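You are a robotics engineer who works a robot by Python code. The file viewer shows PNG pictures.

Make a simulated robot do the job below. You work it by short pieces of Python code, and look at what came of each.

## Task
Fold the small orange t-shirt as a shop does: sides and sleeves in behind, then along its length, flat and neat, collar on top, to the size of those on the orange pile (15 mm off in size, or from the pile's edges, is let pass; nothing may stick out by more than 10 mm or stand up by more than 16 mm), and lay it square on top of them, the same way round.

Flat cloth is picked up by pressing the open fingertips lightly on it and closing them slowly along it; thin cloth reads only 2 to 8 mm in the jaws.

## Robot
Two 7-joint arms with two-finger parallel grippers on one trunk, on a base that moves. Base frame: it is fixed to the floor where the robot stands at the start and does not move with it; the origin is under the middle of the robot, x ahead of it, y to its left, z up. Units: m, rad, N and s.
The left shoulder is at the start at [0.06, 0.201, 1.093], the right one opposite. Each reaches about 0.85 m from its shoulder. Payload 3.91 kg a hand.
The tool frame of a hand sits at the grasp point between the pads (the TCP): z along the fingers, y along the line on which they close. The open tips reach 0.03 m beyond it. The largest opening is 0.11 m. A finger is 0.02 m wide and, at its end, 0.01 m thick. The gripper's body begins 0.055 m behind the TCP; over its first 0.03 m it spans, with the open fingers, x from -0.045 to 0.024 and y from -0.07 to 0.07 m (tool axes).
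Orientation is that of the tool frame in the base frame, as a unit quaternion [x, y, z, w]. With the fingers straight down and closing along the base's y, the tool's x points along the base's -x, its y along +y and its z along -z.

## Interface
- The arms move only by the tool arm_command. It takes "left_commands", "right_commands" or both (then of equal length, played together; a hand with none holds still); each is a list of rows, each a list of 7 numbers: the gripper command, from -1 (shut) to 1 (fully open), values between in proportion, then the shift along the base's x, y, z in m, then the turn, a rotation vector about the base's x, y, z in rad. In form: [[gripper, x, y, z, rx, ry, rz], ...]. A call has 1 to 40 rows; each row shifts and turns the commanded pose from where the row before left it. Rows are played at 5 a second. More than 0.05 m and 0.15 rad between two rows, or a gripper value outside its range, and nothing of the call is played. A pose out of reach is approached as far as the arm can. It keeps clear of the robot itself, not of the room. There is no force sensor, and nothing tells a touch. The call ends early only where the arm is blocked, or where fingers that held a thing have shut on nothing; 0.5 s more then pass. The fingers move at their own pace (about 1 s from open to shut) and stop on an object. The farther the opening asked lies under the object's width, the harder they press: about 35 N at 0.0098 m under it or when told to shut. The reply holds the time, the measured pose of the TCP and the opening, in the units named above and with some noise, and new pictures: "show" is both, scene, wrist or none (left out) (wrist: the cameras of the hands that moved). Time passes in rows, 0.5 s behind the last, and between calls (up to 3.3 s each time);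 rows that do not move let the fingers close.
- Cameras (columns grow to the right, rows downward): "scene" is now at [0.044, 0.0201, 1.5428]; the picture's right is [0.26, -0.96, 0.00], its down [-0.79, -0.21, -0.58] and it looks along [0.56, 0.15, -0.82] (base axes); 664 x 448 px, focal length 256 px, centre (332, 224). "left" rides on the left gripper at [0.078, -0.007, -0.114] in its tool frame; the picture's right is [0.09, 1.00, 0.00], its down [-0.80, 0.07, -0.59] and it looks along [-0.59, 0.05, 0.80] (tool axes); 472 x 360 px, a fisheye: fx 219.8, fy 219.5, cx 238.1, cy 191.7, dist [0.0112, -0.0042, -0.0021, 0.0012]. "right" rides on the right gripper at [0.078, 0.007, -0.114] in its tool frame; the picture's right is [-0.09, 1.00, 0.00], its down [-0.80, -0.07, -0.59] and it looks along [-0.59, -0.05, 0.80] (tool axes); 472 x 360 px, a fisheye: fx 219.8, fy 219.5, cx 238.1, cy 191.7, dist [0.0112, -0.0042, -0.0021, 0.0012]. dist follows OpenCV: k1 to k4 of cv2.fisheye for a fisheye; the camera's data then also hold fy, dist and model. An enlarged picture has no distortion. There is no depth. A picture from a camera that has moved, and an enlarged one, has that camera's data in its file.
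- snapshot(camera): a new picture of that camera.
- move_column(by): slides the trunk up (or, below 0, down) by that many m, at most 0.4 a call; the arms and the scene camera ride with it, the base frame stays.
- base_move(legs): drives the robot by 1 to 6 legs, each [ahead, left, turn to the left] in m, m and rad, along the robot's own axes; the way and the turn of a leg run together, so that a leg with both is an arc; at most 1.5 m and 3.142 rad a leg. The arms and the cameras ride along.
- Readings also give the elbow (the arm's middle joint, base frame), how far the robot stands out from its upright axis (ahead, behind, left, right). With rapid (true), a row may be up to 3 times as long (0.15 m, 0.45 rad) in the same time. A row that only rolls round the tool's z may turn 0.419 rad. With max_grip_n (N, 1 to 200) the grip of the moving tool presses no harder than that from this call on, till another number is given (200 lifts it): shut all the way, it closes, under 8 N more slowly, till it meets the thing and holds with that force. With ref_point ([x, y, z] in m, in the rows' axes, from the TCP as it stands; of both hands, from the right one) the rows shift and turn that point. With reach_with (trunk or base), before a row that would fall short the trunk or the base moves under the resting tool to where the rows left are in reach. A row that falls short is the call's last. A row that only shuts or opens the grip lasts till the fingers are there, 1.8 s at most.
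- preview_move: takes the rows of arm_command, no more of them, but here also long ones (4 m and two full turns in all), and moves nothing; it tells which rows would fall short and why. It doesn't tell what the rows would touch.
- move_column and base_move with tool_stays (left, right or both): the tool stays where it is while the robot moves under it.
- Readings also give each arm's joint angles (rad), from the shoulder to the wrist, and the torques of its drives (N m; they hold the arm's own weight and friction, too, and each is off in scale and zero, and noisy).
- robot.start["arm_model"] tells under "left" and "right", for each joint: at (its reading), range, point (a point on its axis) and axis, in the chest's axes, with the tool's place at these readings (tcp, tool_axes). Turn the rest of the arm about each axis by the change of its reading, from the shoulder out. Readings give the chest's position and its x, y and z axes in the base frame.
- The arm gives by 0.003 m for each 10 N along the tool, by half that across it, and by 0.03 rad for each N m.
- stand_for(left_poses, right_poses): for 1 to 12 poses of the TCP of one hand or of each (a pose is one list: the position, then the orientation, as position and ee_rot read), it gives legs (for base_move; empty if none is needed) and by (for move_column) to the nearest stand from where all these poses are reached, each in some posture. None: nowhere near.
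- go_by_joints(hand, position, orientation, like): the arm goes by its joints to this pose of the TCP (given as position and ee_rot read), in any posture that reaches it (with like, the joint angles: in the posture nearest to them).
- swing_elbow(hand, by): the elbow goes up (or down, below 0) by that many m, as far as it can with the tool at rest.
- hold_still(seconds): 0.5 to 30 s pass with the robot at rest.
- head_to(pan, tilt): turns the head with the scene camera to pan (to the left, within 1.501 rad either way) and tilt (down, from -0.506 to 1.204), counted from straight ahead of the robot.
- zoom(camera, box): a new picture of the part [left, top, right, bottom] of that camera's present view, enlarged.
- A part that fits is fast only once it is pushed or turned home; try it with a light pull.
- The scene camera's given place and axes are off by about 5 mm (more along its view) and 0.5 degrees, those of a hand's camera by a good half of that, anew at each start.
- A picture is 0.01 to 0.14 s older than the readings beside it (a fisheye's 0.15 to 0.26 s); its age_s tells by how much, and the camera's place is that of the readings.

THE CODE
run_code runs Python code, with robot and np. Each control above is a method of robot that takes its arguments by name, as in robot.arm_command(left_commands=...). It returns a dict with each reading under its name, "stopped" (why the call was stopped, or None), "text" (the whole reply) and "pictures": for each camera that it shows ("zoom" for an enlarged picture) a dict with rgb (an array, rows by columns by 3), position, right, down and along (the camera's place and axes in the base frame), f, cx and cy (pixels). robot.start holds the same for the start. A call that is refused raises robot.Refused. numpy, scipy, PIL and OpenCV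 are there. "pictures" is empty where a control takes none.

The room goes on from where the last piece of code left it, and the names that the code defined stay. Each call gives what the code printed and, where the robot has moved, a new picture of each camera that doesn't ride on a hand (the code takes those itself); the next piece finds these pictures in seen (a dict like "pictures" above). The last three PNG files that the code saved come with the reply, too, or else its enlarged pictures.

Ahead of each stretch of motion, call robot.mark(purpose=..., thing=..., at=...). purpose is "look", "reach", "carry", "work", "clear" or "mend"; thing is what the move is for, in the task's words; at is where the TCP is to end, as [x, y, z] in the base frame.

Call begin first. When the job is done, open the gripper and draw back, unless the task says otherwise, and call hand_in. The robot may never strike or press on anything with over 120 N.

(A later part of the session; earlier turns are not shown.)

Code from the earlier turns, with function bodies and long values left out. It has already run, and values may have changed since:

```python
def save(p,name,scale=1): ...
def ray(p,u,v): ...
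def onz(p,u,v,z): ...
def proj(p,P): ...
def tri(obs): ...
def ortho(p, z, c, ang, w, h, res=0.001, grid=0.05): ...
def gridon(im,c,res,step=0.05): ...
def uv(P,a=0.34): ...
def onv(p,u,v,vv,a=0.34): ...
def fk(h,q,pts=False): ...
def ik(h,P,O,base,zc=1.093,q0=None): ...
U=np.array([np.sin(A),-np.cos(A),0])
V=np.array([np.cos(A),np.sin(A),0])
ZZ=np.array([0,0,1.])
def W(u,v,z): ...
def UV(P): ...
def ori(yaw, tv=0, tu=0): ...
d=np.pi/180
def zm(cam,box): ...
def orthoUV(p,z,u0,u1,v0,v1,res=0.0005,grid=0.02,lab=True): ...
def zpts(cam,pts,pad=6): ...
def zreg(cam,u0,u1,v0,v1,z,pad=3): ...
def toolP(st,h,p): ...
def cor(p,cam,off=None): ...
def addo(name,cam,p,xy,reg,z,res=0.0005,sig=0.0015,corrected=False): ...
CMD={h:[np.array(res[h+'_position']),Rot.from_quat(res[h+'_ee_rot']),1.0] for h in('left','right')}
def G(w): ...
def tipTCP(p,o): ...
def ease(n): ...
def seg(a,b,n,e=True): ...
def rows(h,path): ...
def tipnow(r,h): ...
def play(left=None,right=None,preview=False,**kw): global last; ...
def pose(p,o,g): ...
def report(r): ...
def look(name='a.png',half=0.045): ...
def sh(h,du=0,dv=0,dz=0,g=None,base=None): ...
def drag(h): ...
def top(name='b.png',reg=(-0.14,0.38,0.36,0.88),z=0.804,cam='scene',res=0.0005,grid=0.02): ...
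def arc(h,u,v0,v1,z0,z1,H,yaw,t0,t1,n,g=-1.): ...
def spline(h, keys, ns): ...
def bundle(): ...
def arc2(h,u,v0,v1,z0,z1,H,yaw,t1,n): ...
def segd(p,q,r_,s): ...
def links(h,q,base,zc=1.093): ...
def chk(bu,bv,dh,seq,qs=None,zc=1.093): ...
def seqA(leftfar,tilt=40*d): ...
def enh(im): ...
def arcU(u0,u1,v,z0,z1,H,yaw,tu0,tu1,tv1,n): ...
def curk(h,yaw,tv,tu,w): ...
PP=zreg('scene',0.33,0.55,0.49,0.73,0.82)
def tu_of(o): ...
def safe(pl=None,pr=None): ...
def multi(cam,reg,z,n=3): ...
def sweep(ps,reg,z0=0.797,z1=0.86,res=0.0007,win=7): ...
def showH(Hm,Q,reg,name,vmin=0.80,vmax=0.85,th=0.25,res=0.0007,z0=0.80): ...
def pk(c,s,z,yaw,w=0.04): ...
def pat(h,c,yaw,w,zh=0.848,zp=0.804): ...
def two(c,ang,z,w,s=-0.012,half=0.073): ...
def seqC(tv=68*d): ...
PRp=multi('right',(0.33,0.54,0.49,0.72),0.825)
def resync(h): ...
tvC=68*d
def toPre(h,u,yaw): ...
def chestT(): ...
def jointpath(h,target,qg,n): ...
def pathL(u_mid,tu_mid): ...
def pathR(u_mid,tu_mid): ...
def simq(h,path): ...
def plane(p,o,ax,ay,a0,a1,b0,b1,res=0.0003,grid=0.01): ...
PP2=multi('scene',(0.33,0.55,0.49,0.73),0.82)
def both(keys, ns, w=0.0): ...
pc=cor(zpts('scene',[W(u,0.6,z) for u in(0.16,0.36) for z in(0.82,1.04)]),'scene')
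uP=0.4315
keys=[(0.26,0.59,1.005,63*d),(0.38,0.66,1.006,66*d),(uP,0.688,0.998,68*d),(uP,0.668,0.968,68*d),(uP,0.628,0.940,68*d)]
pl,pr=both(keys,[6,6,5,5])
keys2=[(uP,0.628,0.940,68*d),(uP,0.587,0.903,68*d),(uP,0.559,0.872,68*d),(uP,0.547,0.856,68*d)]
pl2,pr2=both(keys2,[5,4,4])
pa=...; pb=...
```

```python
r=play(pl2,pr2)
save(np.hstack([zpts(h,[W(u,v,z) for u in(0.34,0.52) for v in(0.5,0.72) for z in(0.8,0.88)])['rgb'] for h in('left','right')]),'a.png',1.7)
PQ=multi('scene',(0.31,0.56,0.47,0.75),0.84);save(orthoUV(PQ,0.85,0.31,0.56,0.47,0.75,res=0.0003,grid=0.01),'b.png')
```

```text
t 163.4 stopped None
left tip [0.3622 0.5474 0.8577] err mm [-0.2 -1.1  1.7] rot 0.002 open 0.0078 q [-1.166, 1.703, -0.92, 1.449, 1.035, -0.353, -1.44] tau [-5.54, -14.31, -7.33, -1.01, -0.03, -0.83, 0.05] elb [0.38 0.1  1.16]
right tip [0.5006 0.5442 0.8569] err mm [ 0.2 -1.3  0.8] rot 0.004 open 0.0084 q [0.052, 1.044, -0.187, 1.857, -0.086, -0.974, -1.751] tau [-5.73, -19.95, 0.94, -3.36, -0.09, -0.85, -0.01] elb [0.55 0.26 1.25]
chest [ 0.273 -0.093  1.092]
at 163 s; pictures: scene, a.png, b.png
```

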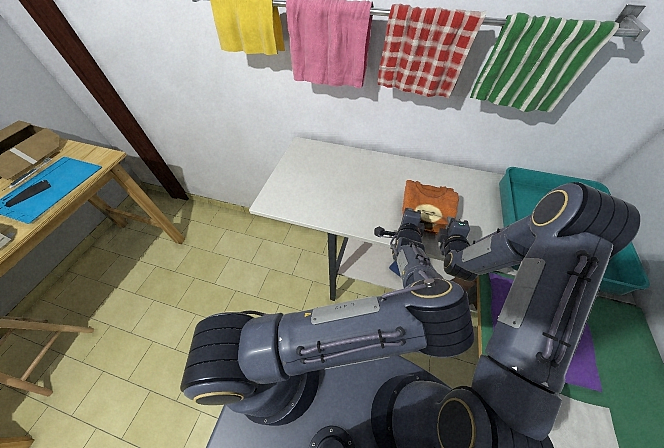

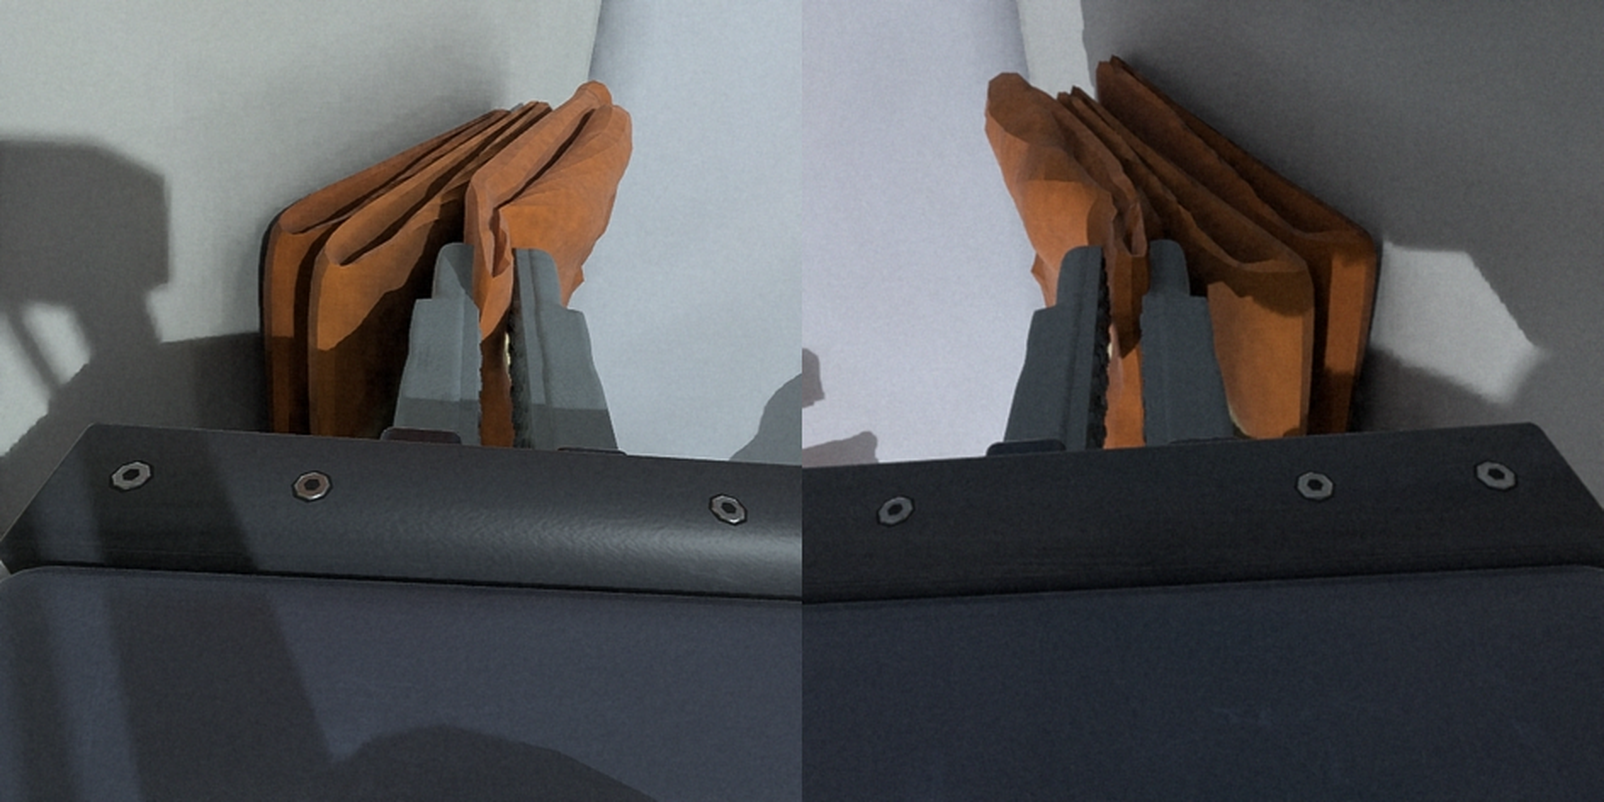

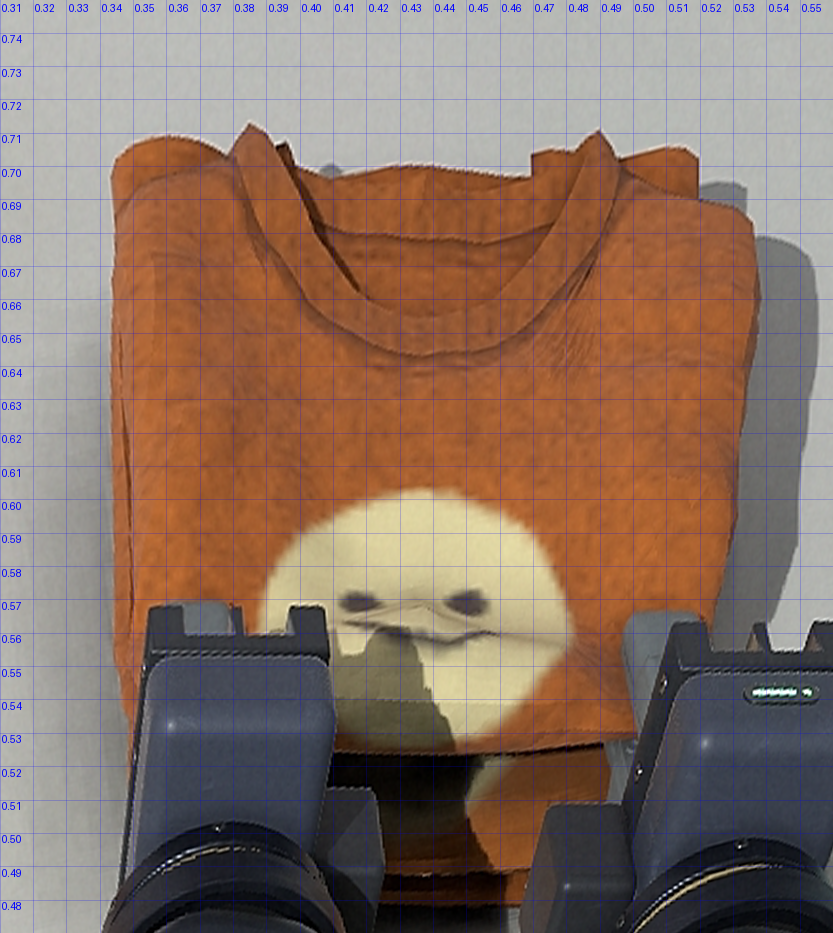

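```python
pa=cor(zpts('left',[W(u,v,z) for u in(0.335,0.40) for v in(0.5,0.72) for z in(0.8,0.88)],2),'left');pb=cor(zpts('right',[W(u,v,z) for u in(0.47,0.54) for v in(0.5,0.72) for z in(0.8,0.88)],2),'right')
pa2=cor(zpts('left',[W(u,0.69,z) for u in(0.33,0.42) for z in(0.8,0.88)],2),'left');pb2=cor(zpts('right',[W(u,0.68,z) for u in(0.46,0.55) for z in(0.8,0.88)],2),'right')
print(UV(pa['position']),UV(pb['position']),UV(PQ['position']))
save(np.hstack([plane(pa2,V*0.69,U,ZZ,0.32,0.42,0.79,0.89,res=0.00015),plane(pb2,V*0.68,U,ZZ,0.46,0.56,0.79,0.89,res=0.00015)]),'a.png')
save(np.vstack([plane(pa,U*0.347,V,ZZ,0.49,0.73,0.79,0.89,res=0.00022),plane(pb,U*0.522,V,ZZ,0.49,0.73,0.79,0.89,res=0.00022)]),'b.png')
```

```text
[0.28382337 0.41266651 0.90277702] [0.5813952  0.40779891 0.90165387] [ 0.25313624 -0.04961815  1.5548578 ]
at 163 s; pictures: a.png, b.png
```

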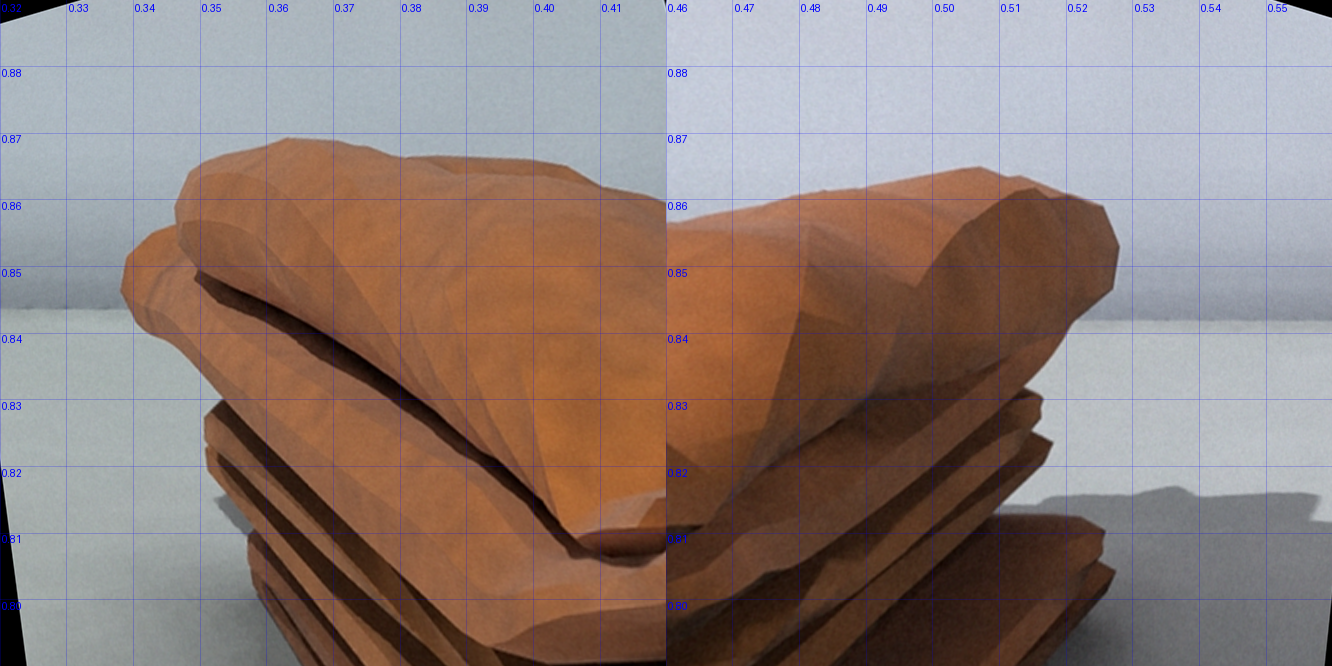

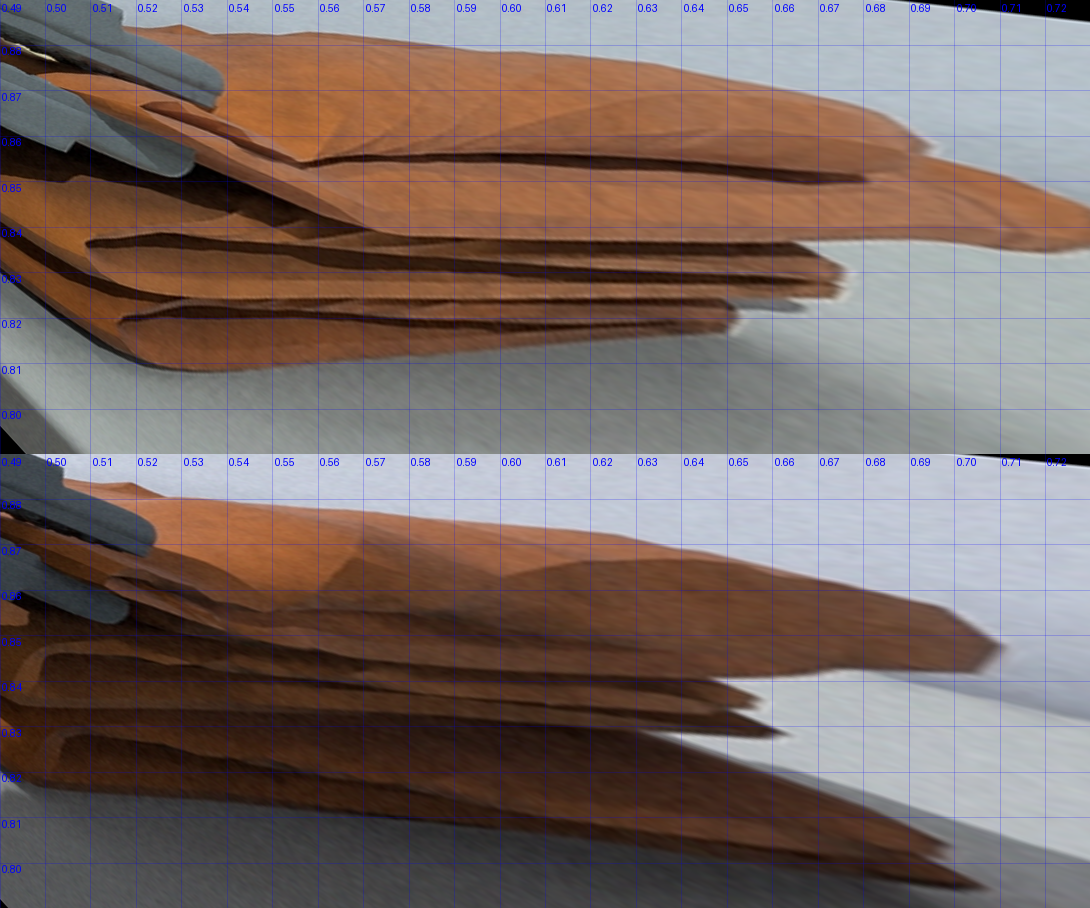

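```python
keys=[(uP,0.547,0.856,68*d,0.0),(uP+0.001,0.543,0.8545,68*d,0.0),(uP+0.001,0.5435,0.856,68*d,0.014),(uP+0.001,0.546,0.8635,68*d,0.030),(uP+0.001,0.5455,0.8638,68*d,0.030),(uP+0.001,0.484,0.862,68*d,0.030),(uP+0.001,0.46,0.875,68*d,0.030)]
pl,pr=both(keys,[3,2,3,3,9,3])
if safe(pl,pr):
    robot.mark(purpose='clear',thing='folded orange t-shirt',at=list(pl[-1][0]))
    r=play(pl,pr)
    save(np.hstack([zpts(h,[W(u,v,z) for u in(0.34,0.52) for v in(0.5,0.72) for z in(0.8,0.88)])['rgb'] for h in('left','right')]),'a.png',1.7)
    PQ=multi('scene',(0.31,0.56,0.47,0.75),0.84);save(orthoUV(PQ,0.85,0.31,0.56,0.47,0.75,res=0.0003,grid=0.01),'b.png')
```

```text
every row is in reach
t 168.5 stopped None
left tip [0.3633 0.4594 0.8771] err mm [-0.2 -2.1  2. ] rot 0.002 open 0.0296 q [-1.368, 1.597, -0.813, 1.735, 1.059, -0.466, -1.412] tau [-3.9, -12.58, -7.24, -0.95, 0.13, -0.72, -0.06] elb [0.38 0.03 1.2 ]
right tip [0.5007 0.4571 0.8755] err mm [-0.8 -1.4  0.5] rot 0.001 open 0.0304 q [0.065, 0.949, -0.199, 2.173, -0.105, -1.197, -1.773] tau [-5.18, -18.06, 0.8, -0.91, -0.32, -0.8, 0.02] elb [0.56 0.24 1.27]
chest [ 0.273 -0.093  1.092]
at 168 s; pictures: scene, a.png, b.png
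```

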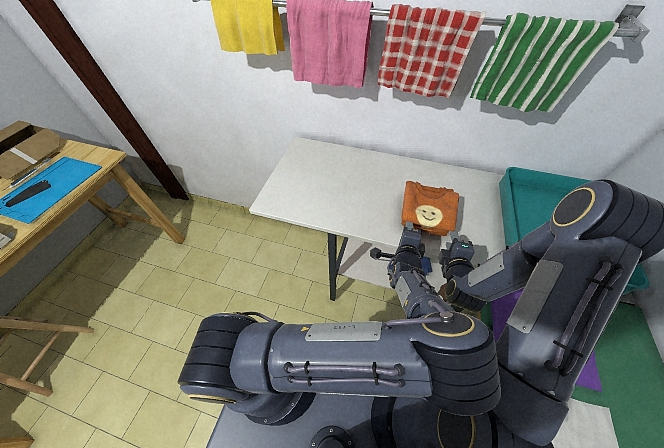

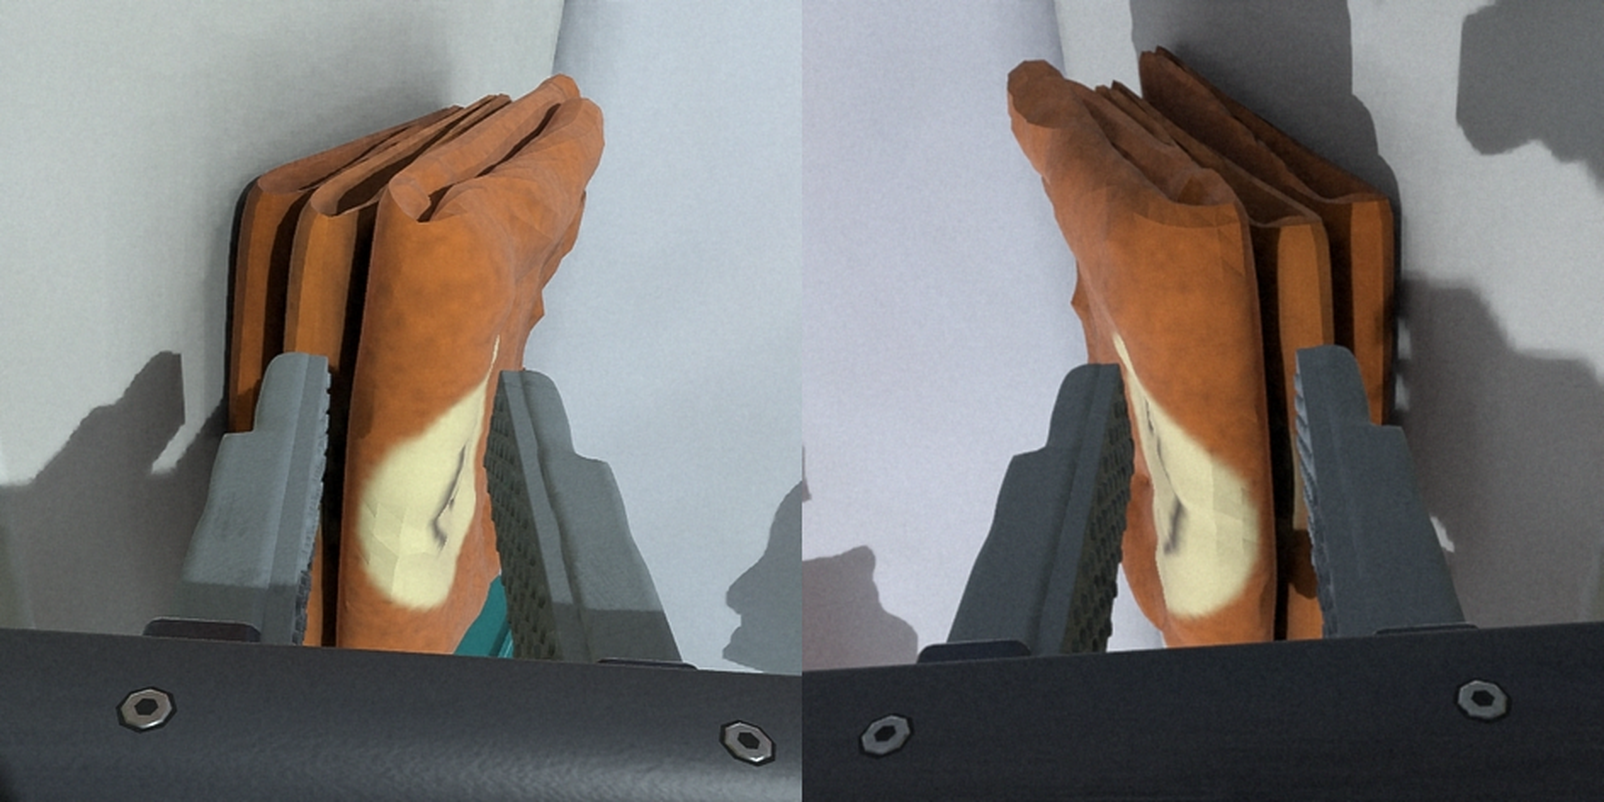

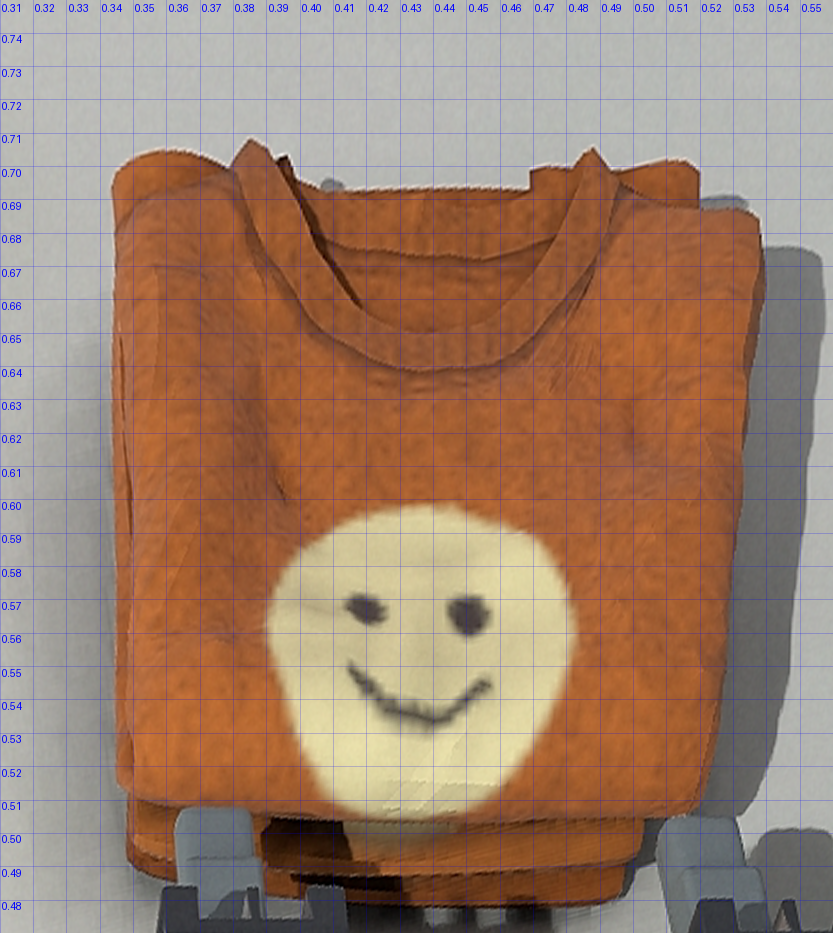

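```python
pa=cor(zpts('left',[W(u,v,z) for u in(0.335,0.53) for v in(0.5,0.72) for z in(0.8,0.89)],2),'left');pb=cor(zpts('right',[W(u,v,z) for u in(0.34,0.54) for v in(0.5,0.72) for z in(0.8,0.89)],2),'right')
print(UV(pa['position']),UV(pb['position']))
save(np.vstack([plane(p,V*0.515,U,ZZ,0.32,0.56,0.79,0.90,res=0.00022) for p in(pa,pb)]),'a.png')
rg=(0.32,0.55,0.49,0.72)
ps=[PQ,multi('left',rg,0.85),multi('right',rg,0.85)]
Hm,Q=sweep(ps,rg,z0=0.825,z1=0.885);showH(Hm,Q,rg,'b.png',vmin=0.835,vmax=0.885,th=0.2)
# top shirt of the pile, from the earlier views
def opt(p,xy,reg,z,res): return (p,*proj(p,W(reg[0]+xy[0]*res,reg[3]-xy[1]*res,z)))
rgp=(0.33,0.55,0.49,0.73)
cP=cor(PP,'scene')
for nm,x1,x2,x3 in (('Rcollar',(508,75),(499,72),None),('Lcollar',(193,81),(190,83),(186,85)),('Rshoulder',(656,163),(640,153),None),('eyeL',(294,538),(285,533),(284,544)),('Rfold',(611,715),(600,720),None),('Lfold',(88,715),(82,712),(76,715))):
    ob=[opt(cP,x1,rgp,0.828,0.0003),opt(PP2,x2,rgp,0.828,0.0003)]+([opt(PRp,x3,rgp,0.828,0.0003)] if x3 else [])
    X,e=tri(ob);print(nm,UV(X).round(4),e)
```

```text
[0.28492116 0.32455207 0.92187955] [0.58128078 0.32068421 0.9206587 ]
Rcollar [0.4781 0.7025 0.8341] [0.0004, 0.0004]
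Lcollar [0.3865 0.7042 0.8291] [0.0009, 0.0003, 0.001]
Rshoulder [0.5176 0.6719 0.8405] [0.0003, 0.0003]
eyeL [0.4136 0.5644 0.8348] [0.0008, 0.0004, 0.0011]
Rfold [0.5097 0.5127 0.8314] [0.0013, 0.0013]
Lfold [0.3538 0.5143 0.8313] [0.0011, 0.0005, 0.0015]
at 168 s; pictures: a.png, b.png
```

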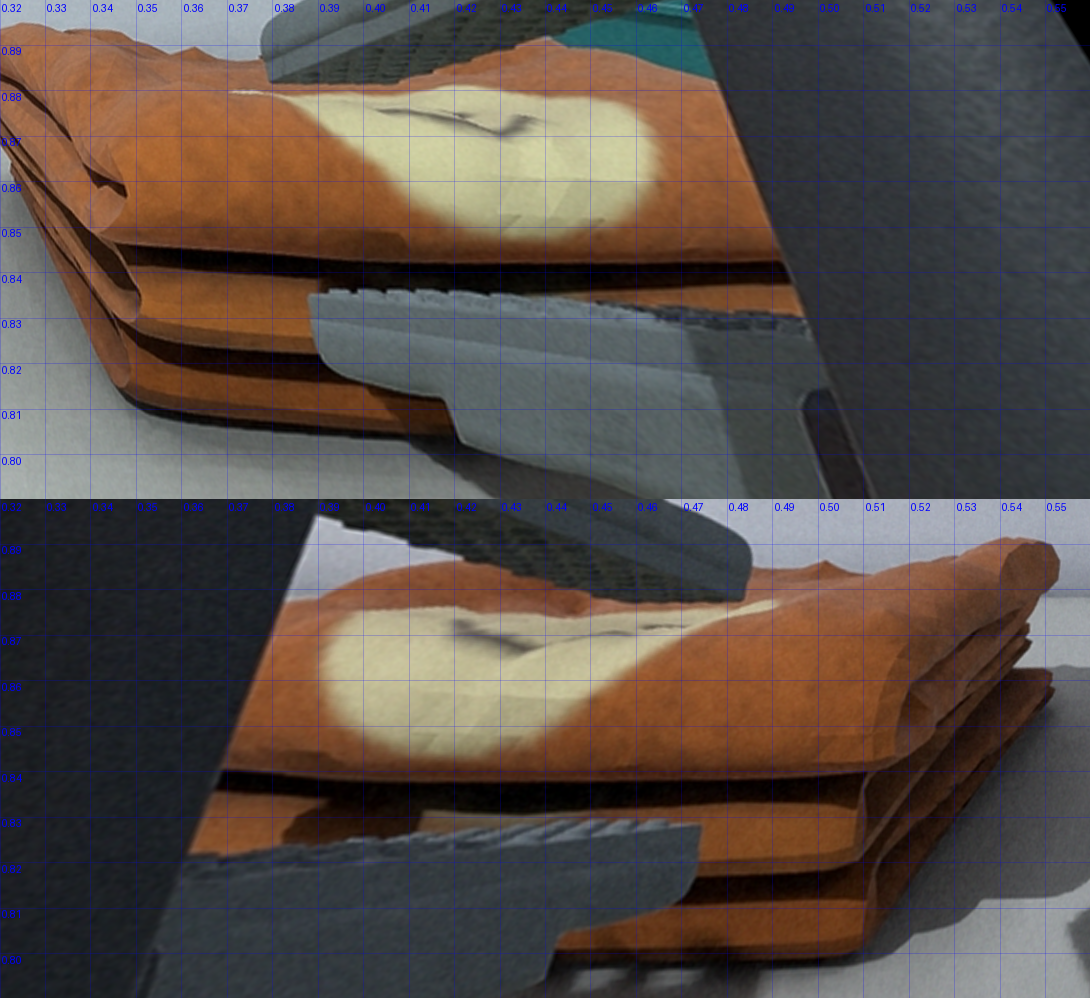

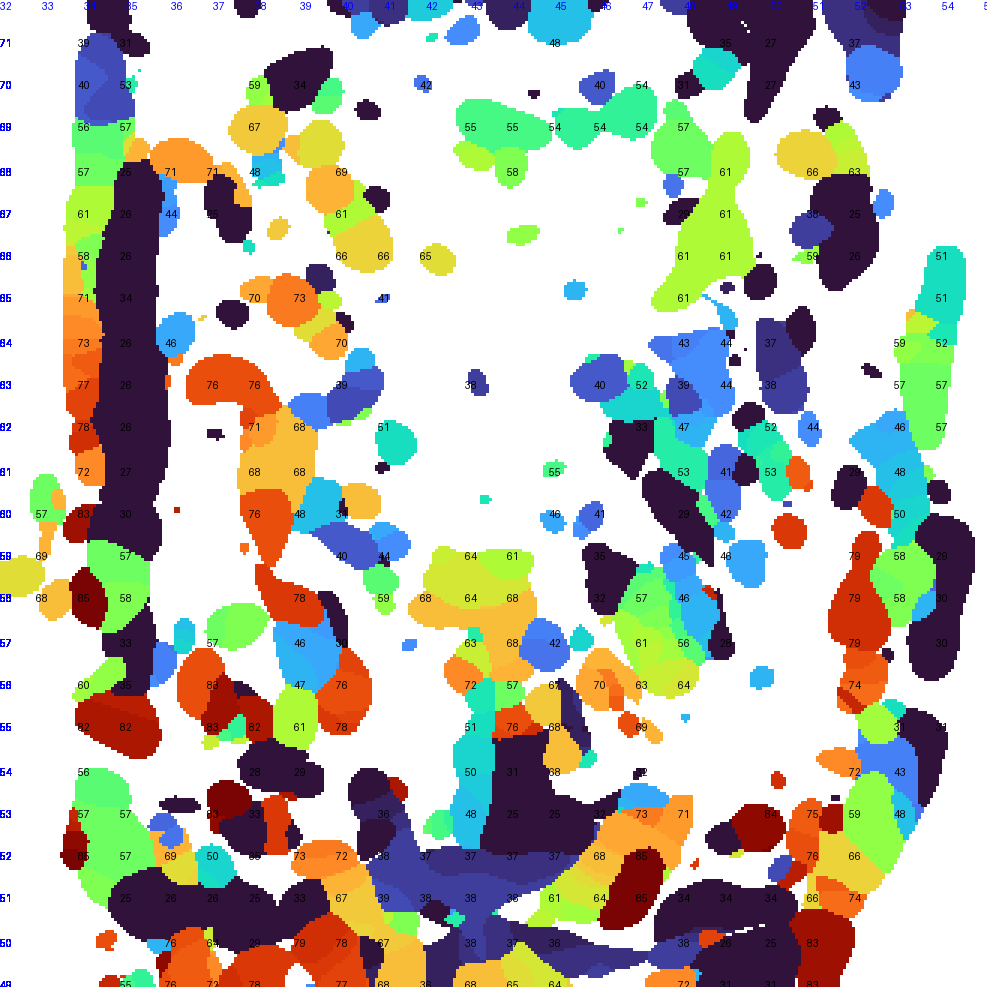

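```python
Sx=cor(robot.snapshot(camera='scene')['pictures']['scene'],'scene')
for px in((480,272),(483,350)):
    for z in(0.70,0.76,0.8): print(px,z,UV(onz(Sx,*px,z)).round(3))
for tuL,tuR in((0,0),(15*d,0),(25*d,-6*d),(-10*d,6*d)):
    kl=[curk('left',-90*d,tvC,0,0.03),(0.33,0.43,0.92,-75*d,48*d,tuL,0.03),(0.30,0.41,0.945,-40*d,22*d,tuL,0.03),(0.29,0.40,0.95,0,0,0,0.03)]
    kr=[curk('right',90*d,tvC,0,0.03),(0.505,0.43,0.92,75*d,48*d,tuR,0.03),(0.505,0.41,0.945,40*d,22*d,tuR,0.03),(0.50,0.40,0.95,0,0,0,0.03)]
    pl=spline('left',kl,[6,8,8]);pr=spline('right',kr,[6,8,8]);print(tuL,tuR);play(pl,pr,preview=True)
    print(simq('left',pl)[[3,7,11,15,21]].round(2));print(simq('right',pr)[[3,7,11,15,21]].round(2))
```

```text
(480, 272) 0.7 [0.665 0.466 0.7  ]
(480, 272) 0.76 [0.636 0.43  0.76 ]
(480, 272) 0.8 [0.617 0.406 0.8  ]
(483, 350) 0.7 [0.657 0.199 0.7  ]
(483, 350) 0.76 [0.629 0.182 0.76 ]
(483, 350) 0.8 [0.61 0.17 0.8 ]
0 0
left_commands 22 max step 0.014 0.102
right_commands 22 max step 0.012 0.102
every row is in reach
[[-1.32  1.31 -0.8   1.85  0.97 -0.25 -1.41]
 [-1.37  1.24 -0.98  1.85  1.03  0.16 -1.32]
 [-1.36  1.25 -1.16  1.76  0.99  0.57 -1.01]
 [-1.29  1.27 -1.24  1.63  0.94  0.89 -0.66]
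 [-1.14  1.33 -1.29  1.41  0.92  1.29 -0.11]]
[[ 0.    0.67 -0.18  2.23  0.03 -0.74 -1.71]
 [-0.17  0.51 -0.3   2.17  0.34 -0.28 -1.72]
 [-0.62  0.58 -0.82  2.03  0.57  0.19 -1.49]
 [-0.76  0.74 -1.06  1.87  0.58  0.58 -1.09]
 [-0.75  0.95 -1.2   1.63  0.61  1.04 -0.52]]
0.2617993877991494 0
left_commands 22 max step 0.015 0.115
right_commands 22 max step 0.012 0.102
every row is in reach
[[-1.04  1.11 -0.56  1.96  0.39 -0.53 -1.17]
 [-0.89  0.88 -0.46  1.96  0.34 -0.22 -1.08]
 [-0.88  0.8  -0.53  1.87  0.49  0.17 -0.91]
 [-0.93  0.85 -0.68  1.74  0.56  0.54 -0.59]
 [-1.01  1.09 -0.92  1.41  0.53  1.1   0.11]]
[[ 0.    0.67 -0.18  2.23  0.03 -0.74 -1.71]
 [-0.17  0.51 -0.3   2.17  0.34 -0.28 -1.72]
 [-0.62  0.58 -0.82  2.03  0.57  0.19 -1.49]
 [-0.76  0.74 -1.06  1.87  0.58  0.58 -1.09]
 [-0.75  0.95 -1.2   1.63  0.61  1.04 -0.52]]
0.4363323129985824 -0.10471975511965978
left_commands 22 max step 0.015 0.132
right_commands 22 max step 0.012 0.106
every row is in reach
[[-0.88  1.06 -0.48  2.    0.08 -0.65 -1.04]
 [-0.62  0.81 -0.26  2.   -0.12 -0.31 -0.84]
 [-0.44  0.7  -0.08  1.92  0.    0.06 -0.66]
 [-0.48  0.7  -0.15  1.78  0.15  0.4  -0.39]
 [-0.81  0.94 -0.52  1.41  0.12  1.02  0.38]]
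[[ 0.09  0.65 -0.15  2.22 -0.18 -0.69 -1.61]
 [ 0.02  0.48 -0.16  2.15 -0.01 -0.22 -1.47]
 [-0.27  0.46 -0.45  2.02  0.17  0.19 -1.22]
 [-0.45  0.54 -0.66  1.86  0.21  0.53 -0.85]
 [-0.6   0.76 -0.87  1.63  0.25  0.94 -0.25]]
-0.17453292519943295 0.10471975511965978
left_commands 22 max step 0.013 0.107
right_commands 22 max step 0.012 0.104
every row is in reach
[[-1.3   1.31 -0.72  1.75  1.76 -0.38 -2.19]
 [-1.09  1.04 -0.48  1.73  2.07 -0.53 -2.56]
 [-0.9   0.91 -0.31  1.66  2.36 -0.69 -2.7 ]
 [-0.77  0.89 -0.22  1.55  2.6  -0.86 -2.69]
 [-0.51  0.88 -0.03  1.41  2.81 -1.05 -2.45]]
[[-0.07  0.7  -0.19  2.23  0.23 -0.79 -1.81]
 [-0.28  0.55 -0.34  2.17  0.67 -0.37 -1.95]
 [-0.86  0.78 -1.1   2.03  0.96  0.26 -1.72]
 [-0.92  0.98 -1.32  1.88  0.87  0.69 -1.24]
 [-0.8   1.11 -1.4   1.63  0.83  1.16 -0.67]]
at 168 s; pictures: scene
```

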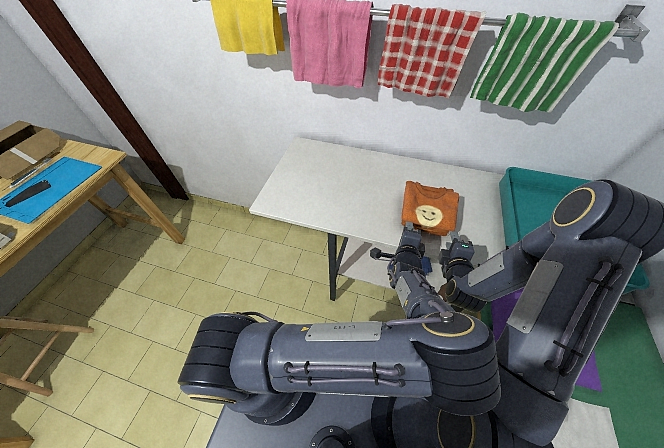

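```python
tuL=25*d;tuR=-11*d
kl=[curk('left',-90*d,tvC,0,0.03),(0.33,0.43,0.92,-75*d,48*d,tuL,0.03),(0.295,0.415,0.94,-40*d,22*d,tuL*0.9,0.03),(0.28,0.41,0.945,0,0,0,0.03)]
kr=[curk('right',90*d,tvC,0,0.03),(0.50,0.43,0.92,75*d,48*d,tuR,0.03),(0.495,0.415,0.94,40*d,22*d,tuR,0.03),(0.495,0.41,0.945,0,0,0,0.03)]
pl=spline('left',kl,[6,8,8]);pr=spline('right',kr,[6,8,8])
if safe(pl,pr):
    robot.mark(purpose='mend',thing='bulging side of the folded orange t-shirt',at=list(W(0.545,0.61,0.975)))
    r=play(pl,pr)
    r=robot.base_move(legs=[[0.20,-0.05,0]]);last=r
    for h in('left','right'): resync(h)
    report(r)
    rg=(0.32,0.55,0.49,0.72)
    ps=[multi(c,rg,0.855) for c in('scene','left','right')]
    print([UV(p['position']).round(3) for p in ps])
    Hm,Q=sweep(ps,rg,z0=0.825,z1=0.89);showH(Hm,Q,rg,'b.png',vmin=0.835,vmax=0.885,th=0.25)
    save(np.hstack([orthoUV(p,0.855,0.32,0.55,0.48,0.73,res=0.0004,grid=0.01) for p in ps]),'a.png')
```

```text
every row is in reach
t 173.5 stopped None
left tip [0.2784 0.4072 0.9475] err mm [-1.4 -2.8  2.5] rot 0.006 open 0.0296 q [-0.791, 0.937, -0.52, 1.41, 0.105, 1.021, 0.372] tau [-6.24, -12.2, -0.98, -3.69, -0.01, -0.07, -0.02] elb [0.18 0.16 1.35]
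right tip [0.4939 0.408  0.9464] err mm [-1.2 -2.   1.4] rot 0.004 open 0.0304 q [-0.358, 0.651, -0.473, 1.611, -0.093, 0.925, 0.028] tau [-4.73, -15.27, 0.41, -6.52, 0.03, -0.1, -0.06] elb [0.5  0.16 1.37]
chest [ 0.272 -0.093  1.092]
t 175.7 stopped None
left tip [0.3312 0.6011 0.9472] err mm [ 0.  -1.4  1.2] rot 0.0 open 0.0296 q [-0.789, 0.939, -0.518, 1.408, 0.105, 1.019, 0.37] tau [-7.29, -12.36, -1.38, -3.51, -0.06, -0.05, 0.04] elb [0.24 0.35 1.35]
right tip [0.5466 0.601  0.946 ] err mm [ 0.  -1.4  1.2] rot 0.0 open 0.0304 q [-0.356, 0.651, -0.471, 1.609, -0.093, 0.925, 0.026] tau [-4.96, -15.31, 0.51, -6.86, 0.1, -0.09, -0.02] elb [0.55 0.35 1.37]
chest [0.324 0.1   1.092]
[array([0.304, 0.143, 1.555]), array([0.341, 0.523, 1.089]), array([0.538, 0.521, 1.089])]
at 176 s; pictures: scene, b.png, a.png
```

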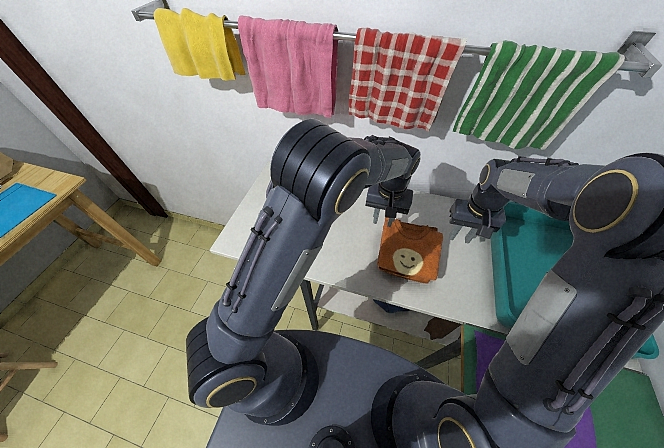

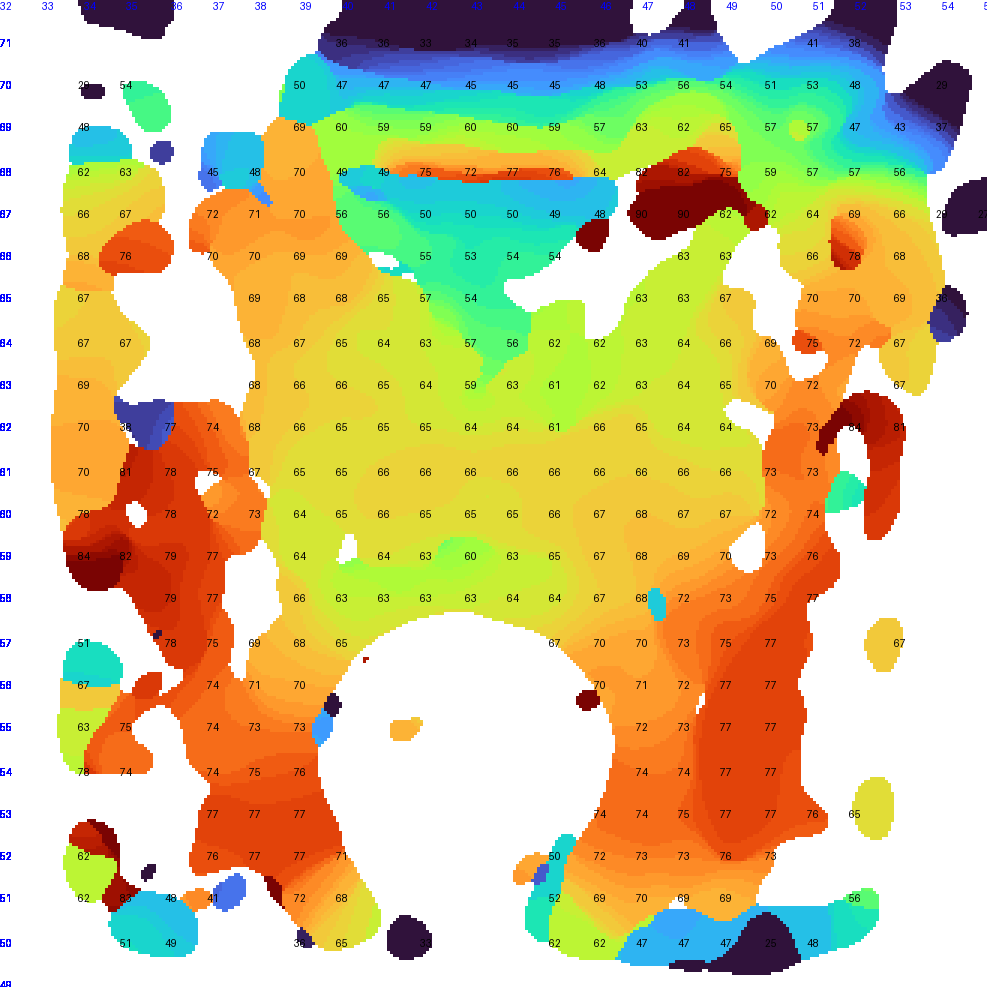

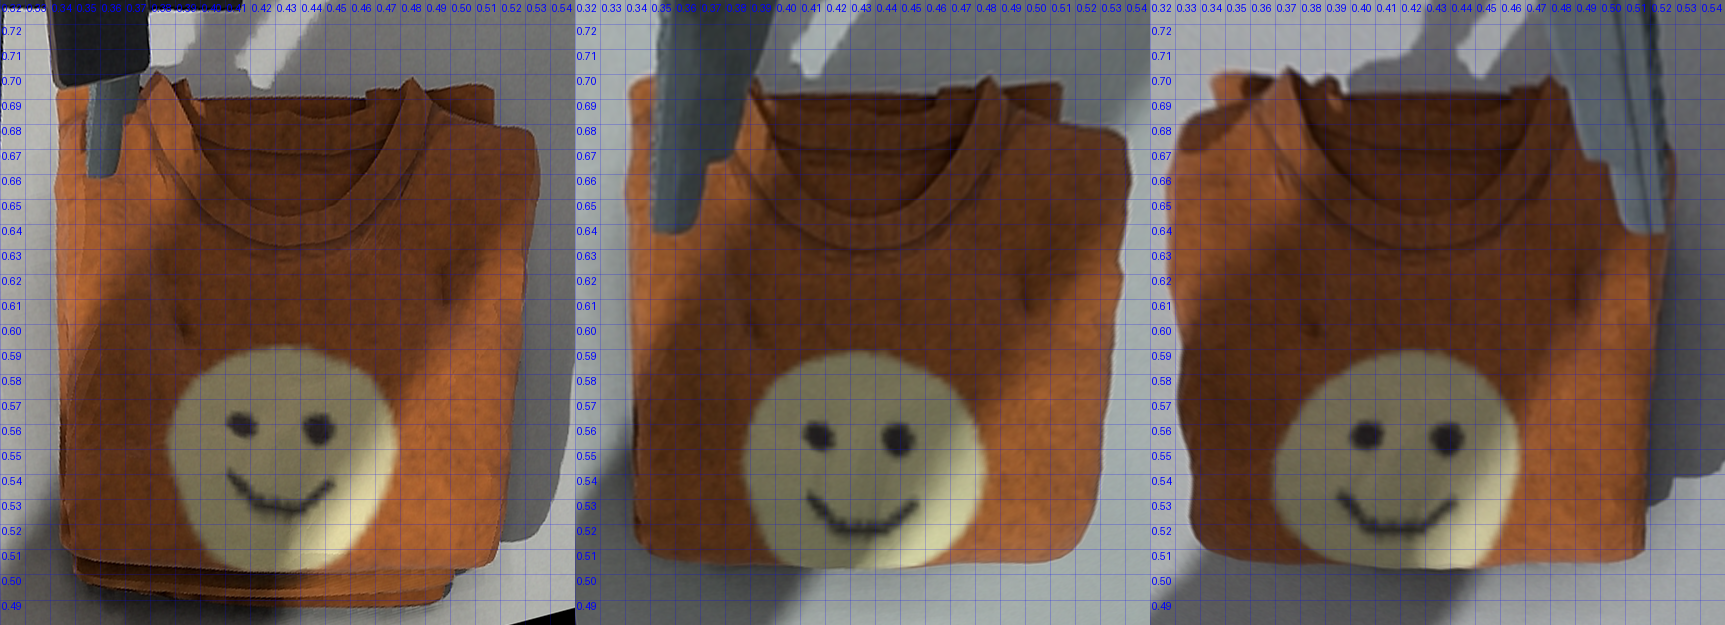

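```python
kl=[curk('left',0,0,0,0.03),(0.35,0.63,0.905,-70*d,0,0,0.05),(0.358,0.636,0.878,-90*d,0,0,0.05),(0.358,0.636,0.852,-90*d,0,0,0.05),(0.358,0.636,0.8425,-90*d,0,0,0.05)]
kr=[curk('right',0,0,0,0.03),(0.555,0.64,0.905,70*d,0,0,0.04),(0.556,0.647,0.878,90*d,0,0,0.04),(0.553,0.647,0.853,90*d,0,0,0.04),(0.549,0.647,0.8465,90*d,0,0,0.04)]
ns=[11,4,3,3]
pl=spline('left',kl,ns);pr=spline('right',kr,ns)
if safe(pl,pr):
    robot.mark(purpose='mend',thing='bulging side of the folded orange t-shirt',at=list(pr[-1][0]))
    r=play(pl,pr);look(half=0.085)
```

```text
every row is in reach
t 180.2 stopped None
left tip [0.3584 0.6347 0.8486] err mm [ 0.2 -1.2  6.1] rot 0.007 open 0.0481 q [-0.489, 1.148, -0.112, 1.241, -0.262, 0.918, -0.953] tau [-4.54, -9.73, 0.03, -1.44, -0.21, -0.18, -0.05] elb [0.21 0.43 1.27]
right tip [0.5497 0.6454 0.8479] err mm [ 0.7 -1.6  1.4] rot 0.003 open 0.0386 q [0.0, 0.883, -0.077, 1.45, -0.401, 0.829, -1.347] tau [-6.2, -20.32, 1.4, -5.97, 0.07, -0.01, -0.04] elb [0.6  0.42 1.29]
chest [0.324 0.1   1.092]
at 180 s; pictures: scene, a.png
```

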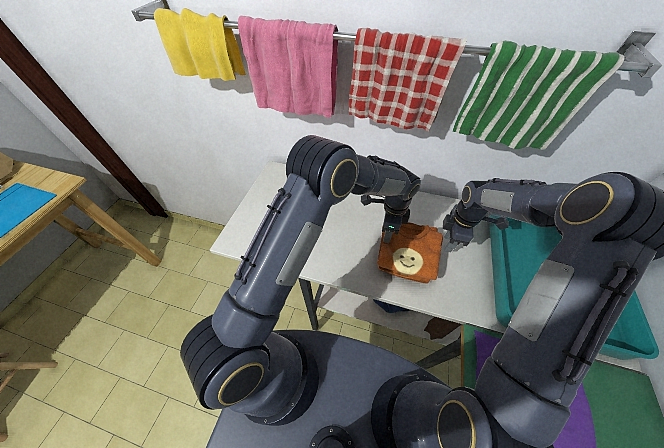

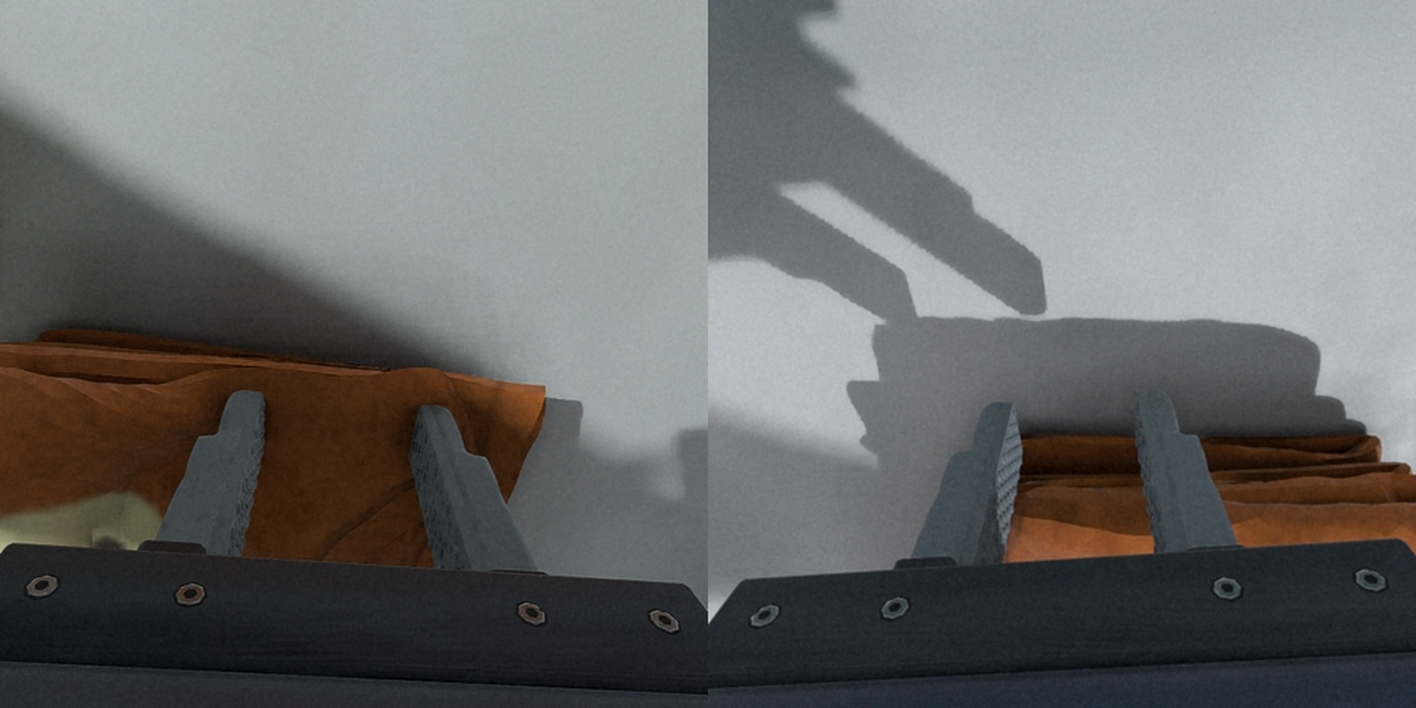

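```python
pl=seg(CMD['left'],sh('left',dz=0.002),8);pr=seg(CMD['right'],pose((0.5195,0.647,0.8465),ori(90*d),G(0.04)),8)
robot.mark(purpose='mend',thing='bulging side of the folded orange t-shirt',at=list(pr[-1][0]))
r=play(pl,pr);look(half=0.085)
def topP(name='b.png',z=0.858):
    p=multi('scene',(0.32,0.56,0.48,0.73),z,2);save(orthoUV(p,z,0.32,0.56,0.48,0.73,res=0.00025,grid=0.01),name);return p
pS=topP()
```

```text
t 182.0 stopped None
left tip [0.3585 0.6348 0.8492] err mm [ 0.3 -1.1  4.7] rot 0.009 open 0.0481 q [-0.489, 1.147, -0.112, 1.241, -0.262, 0.922, -0.951] tau [-6.58, -10.8, 0.14, -2.26, -0.21, -0.22, 0.06] elb [0.21 0.43 1.27]
right tip [0.5202 0.6452 0.8482] err mm [ 0.7 -1.8  1.7] rot 0.003 open 0.0386 q [-0.058, 0.902, -0.077, 1.456, -0.401, 0.827, -1.285] tau [-6.82, -21.12, 1.41, -5.17, 0.1, -0.05, 0.03] elb [0.58 0.42 1.3 ]
chest [0.324 0.1   1.092]
at 182 s; pictures: scene, a.png, b.png
```

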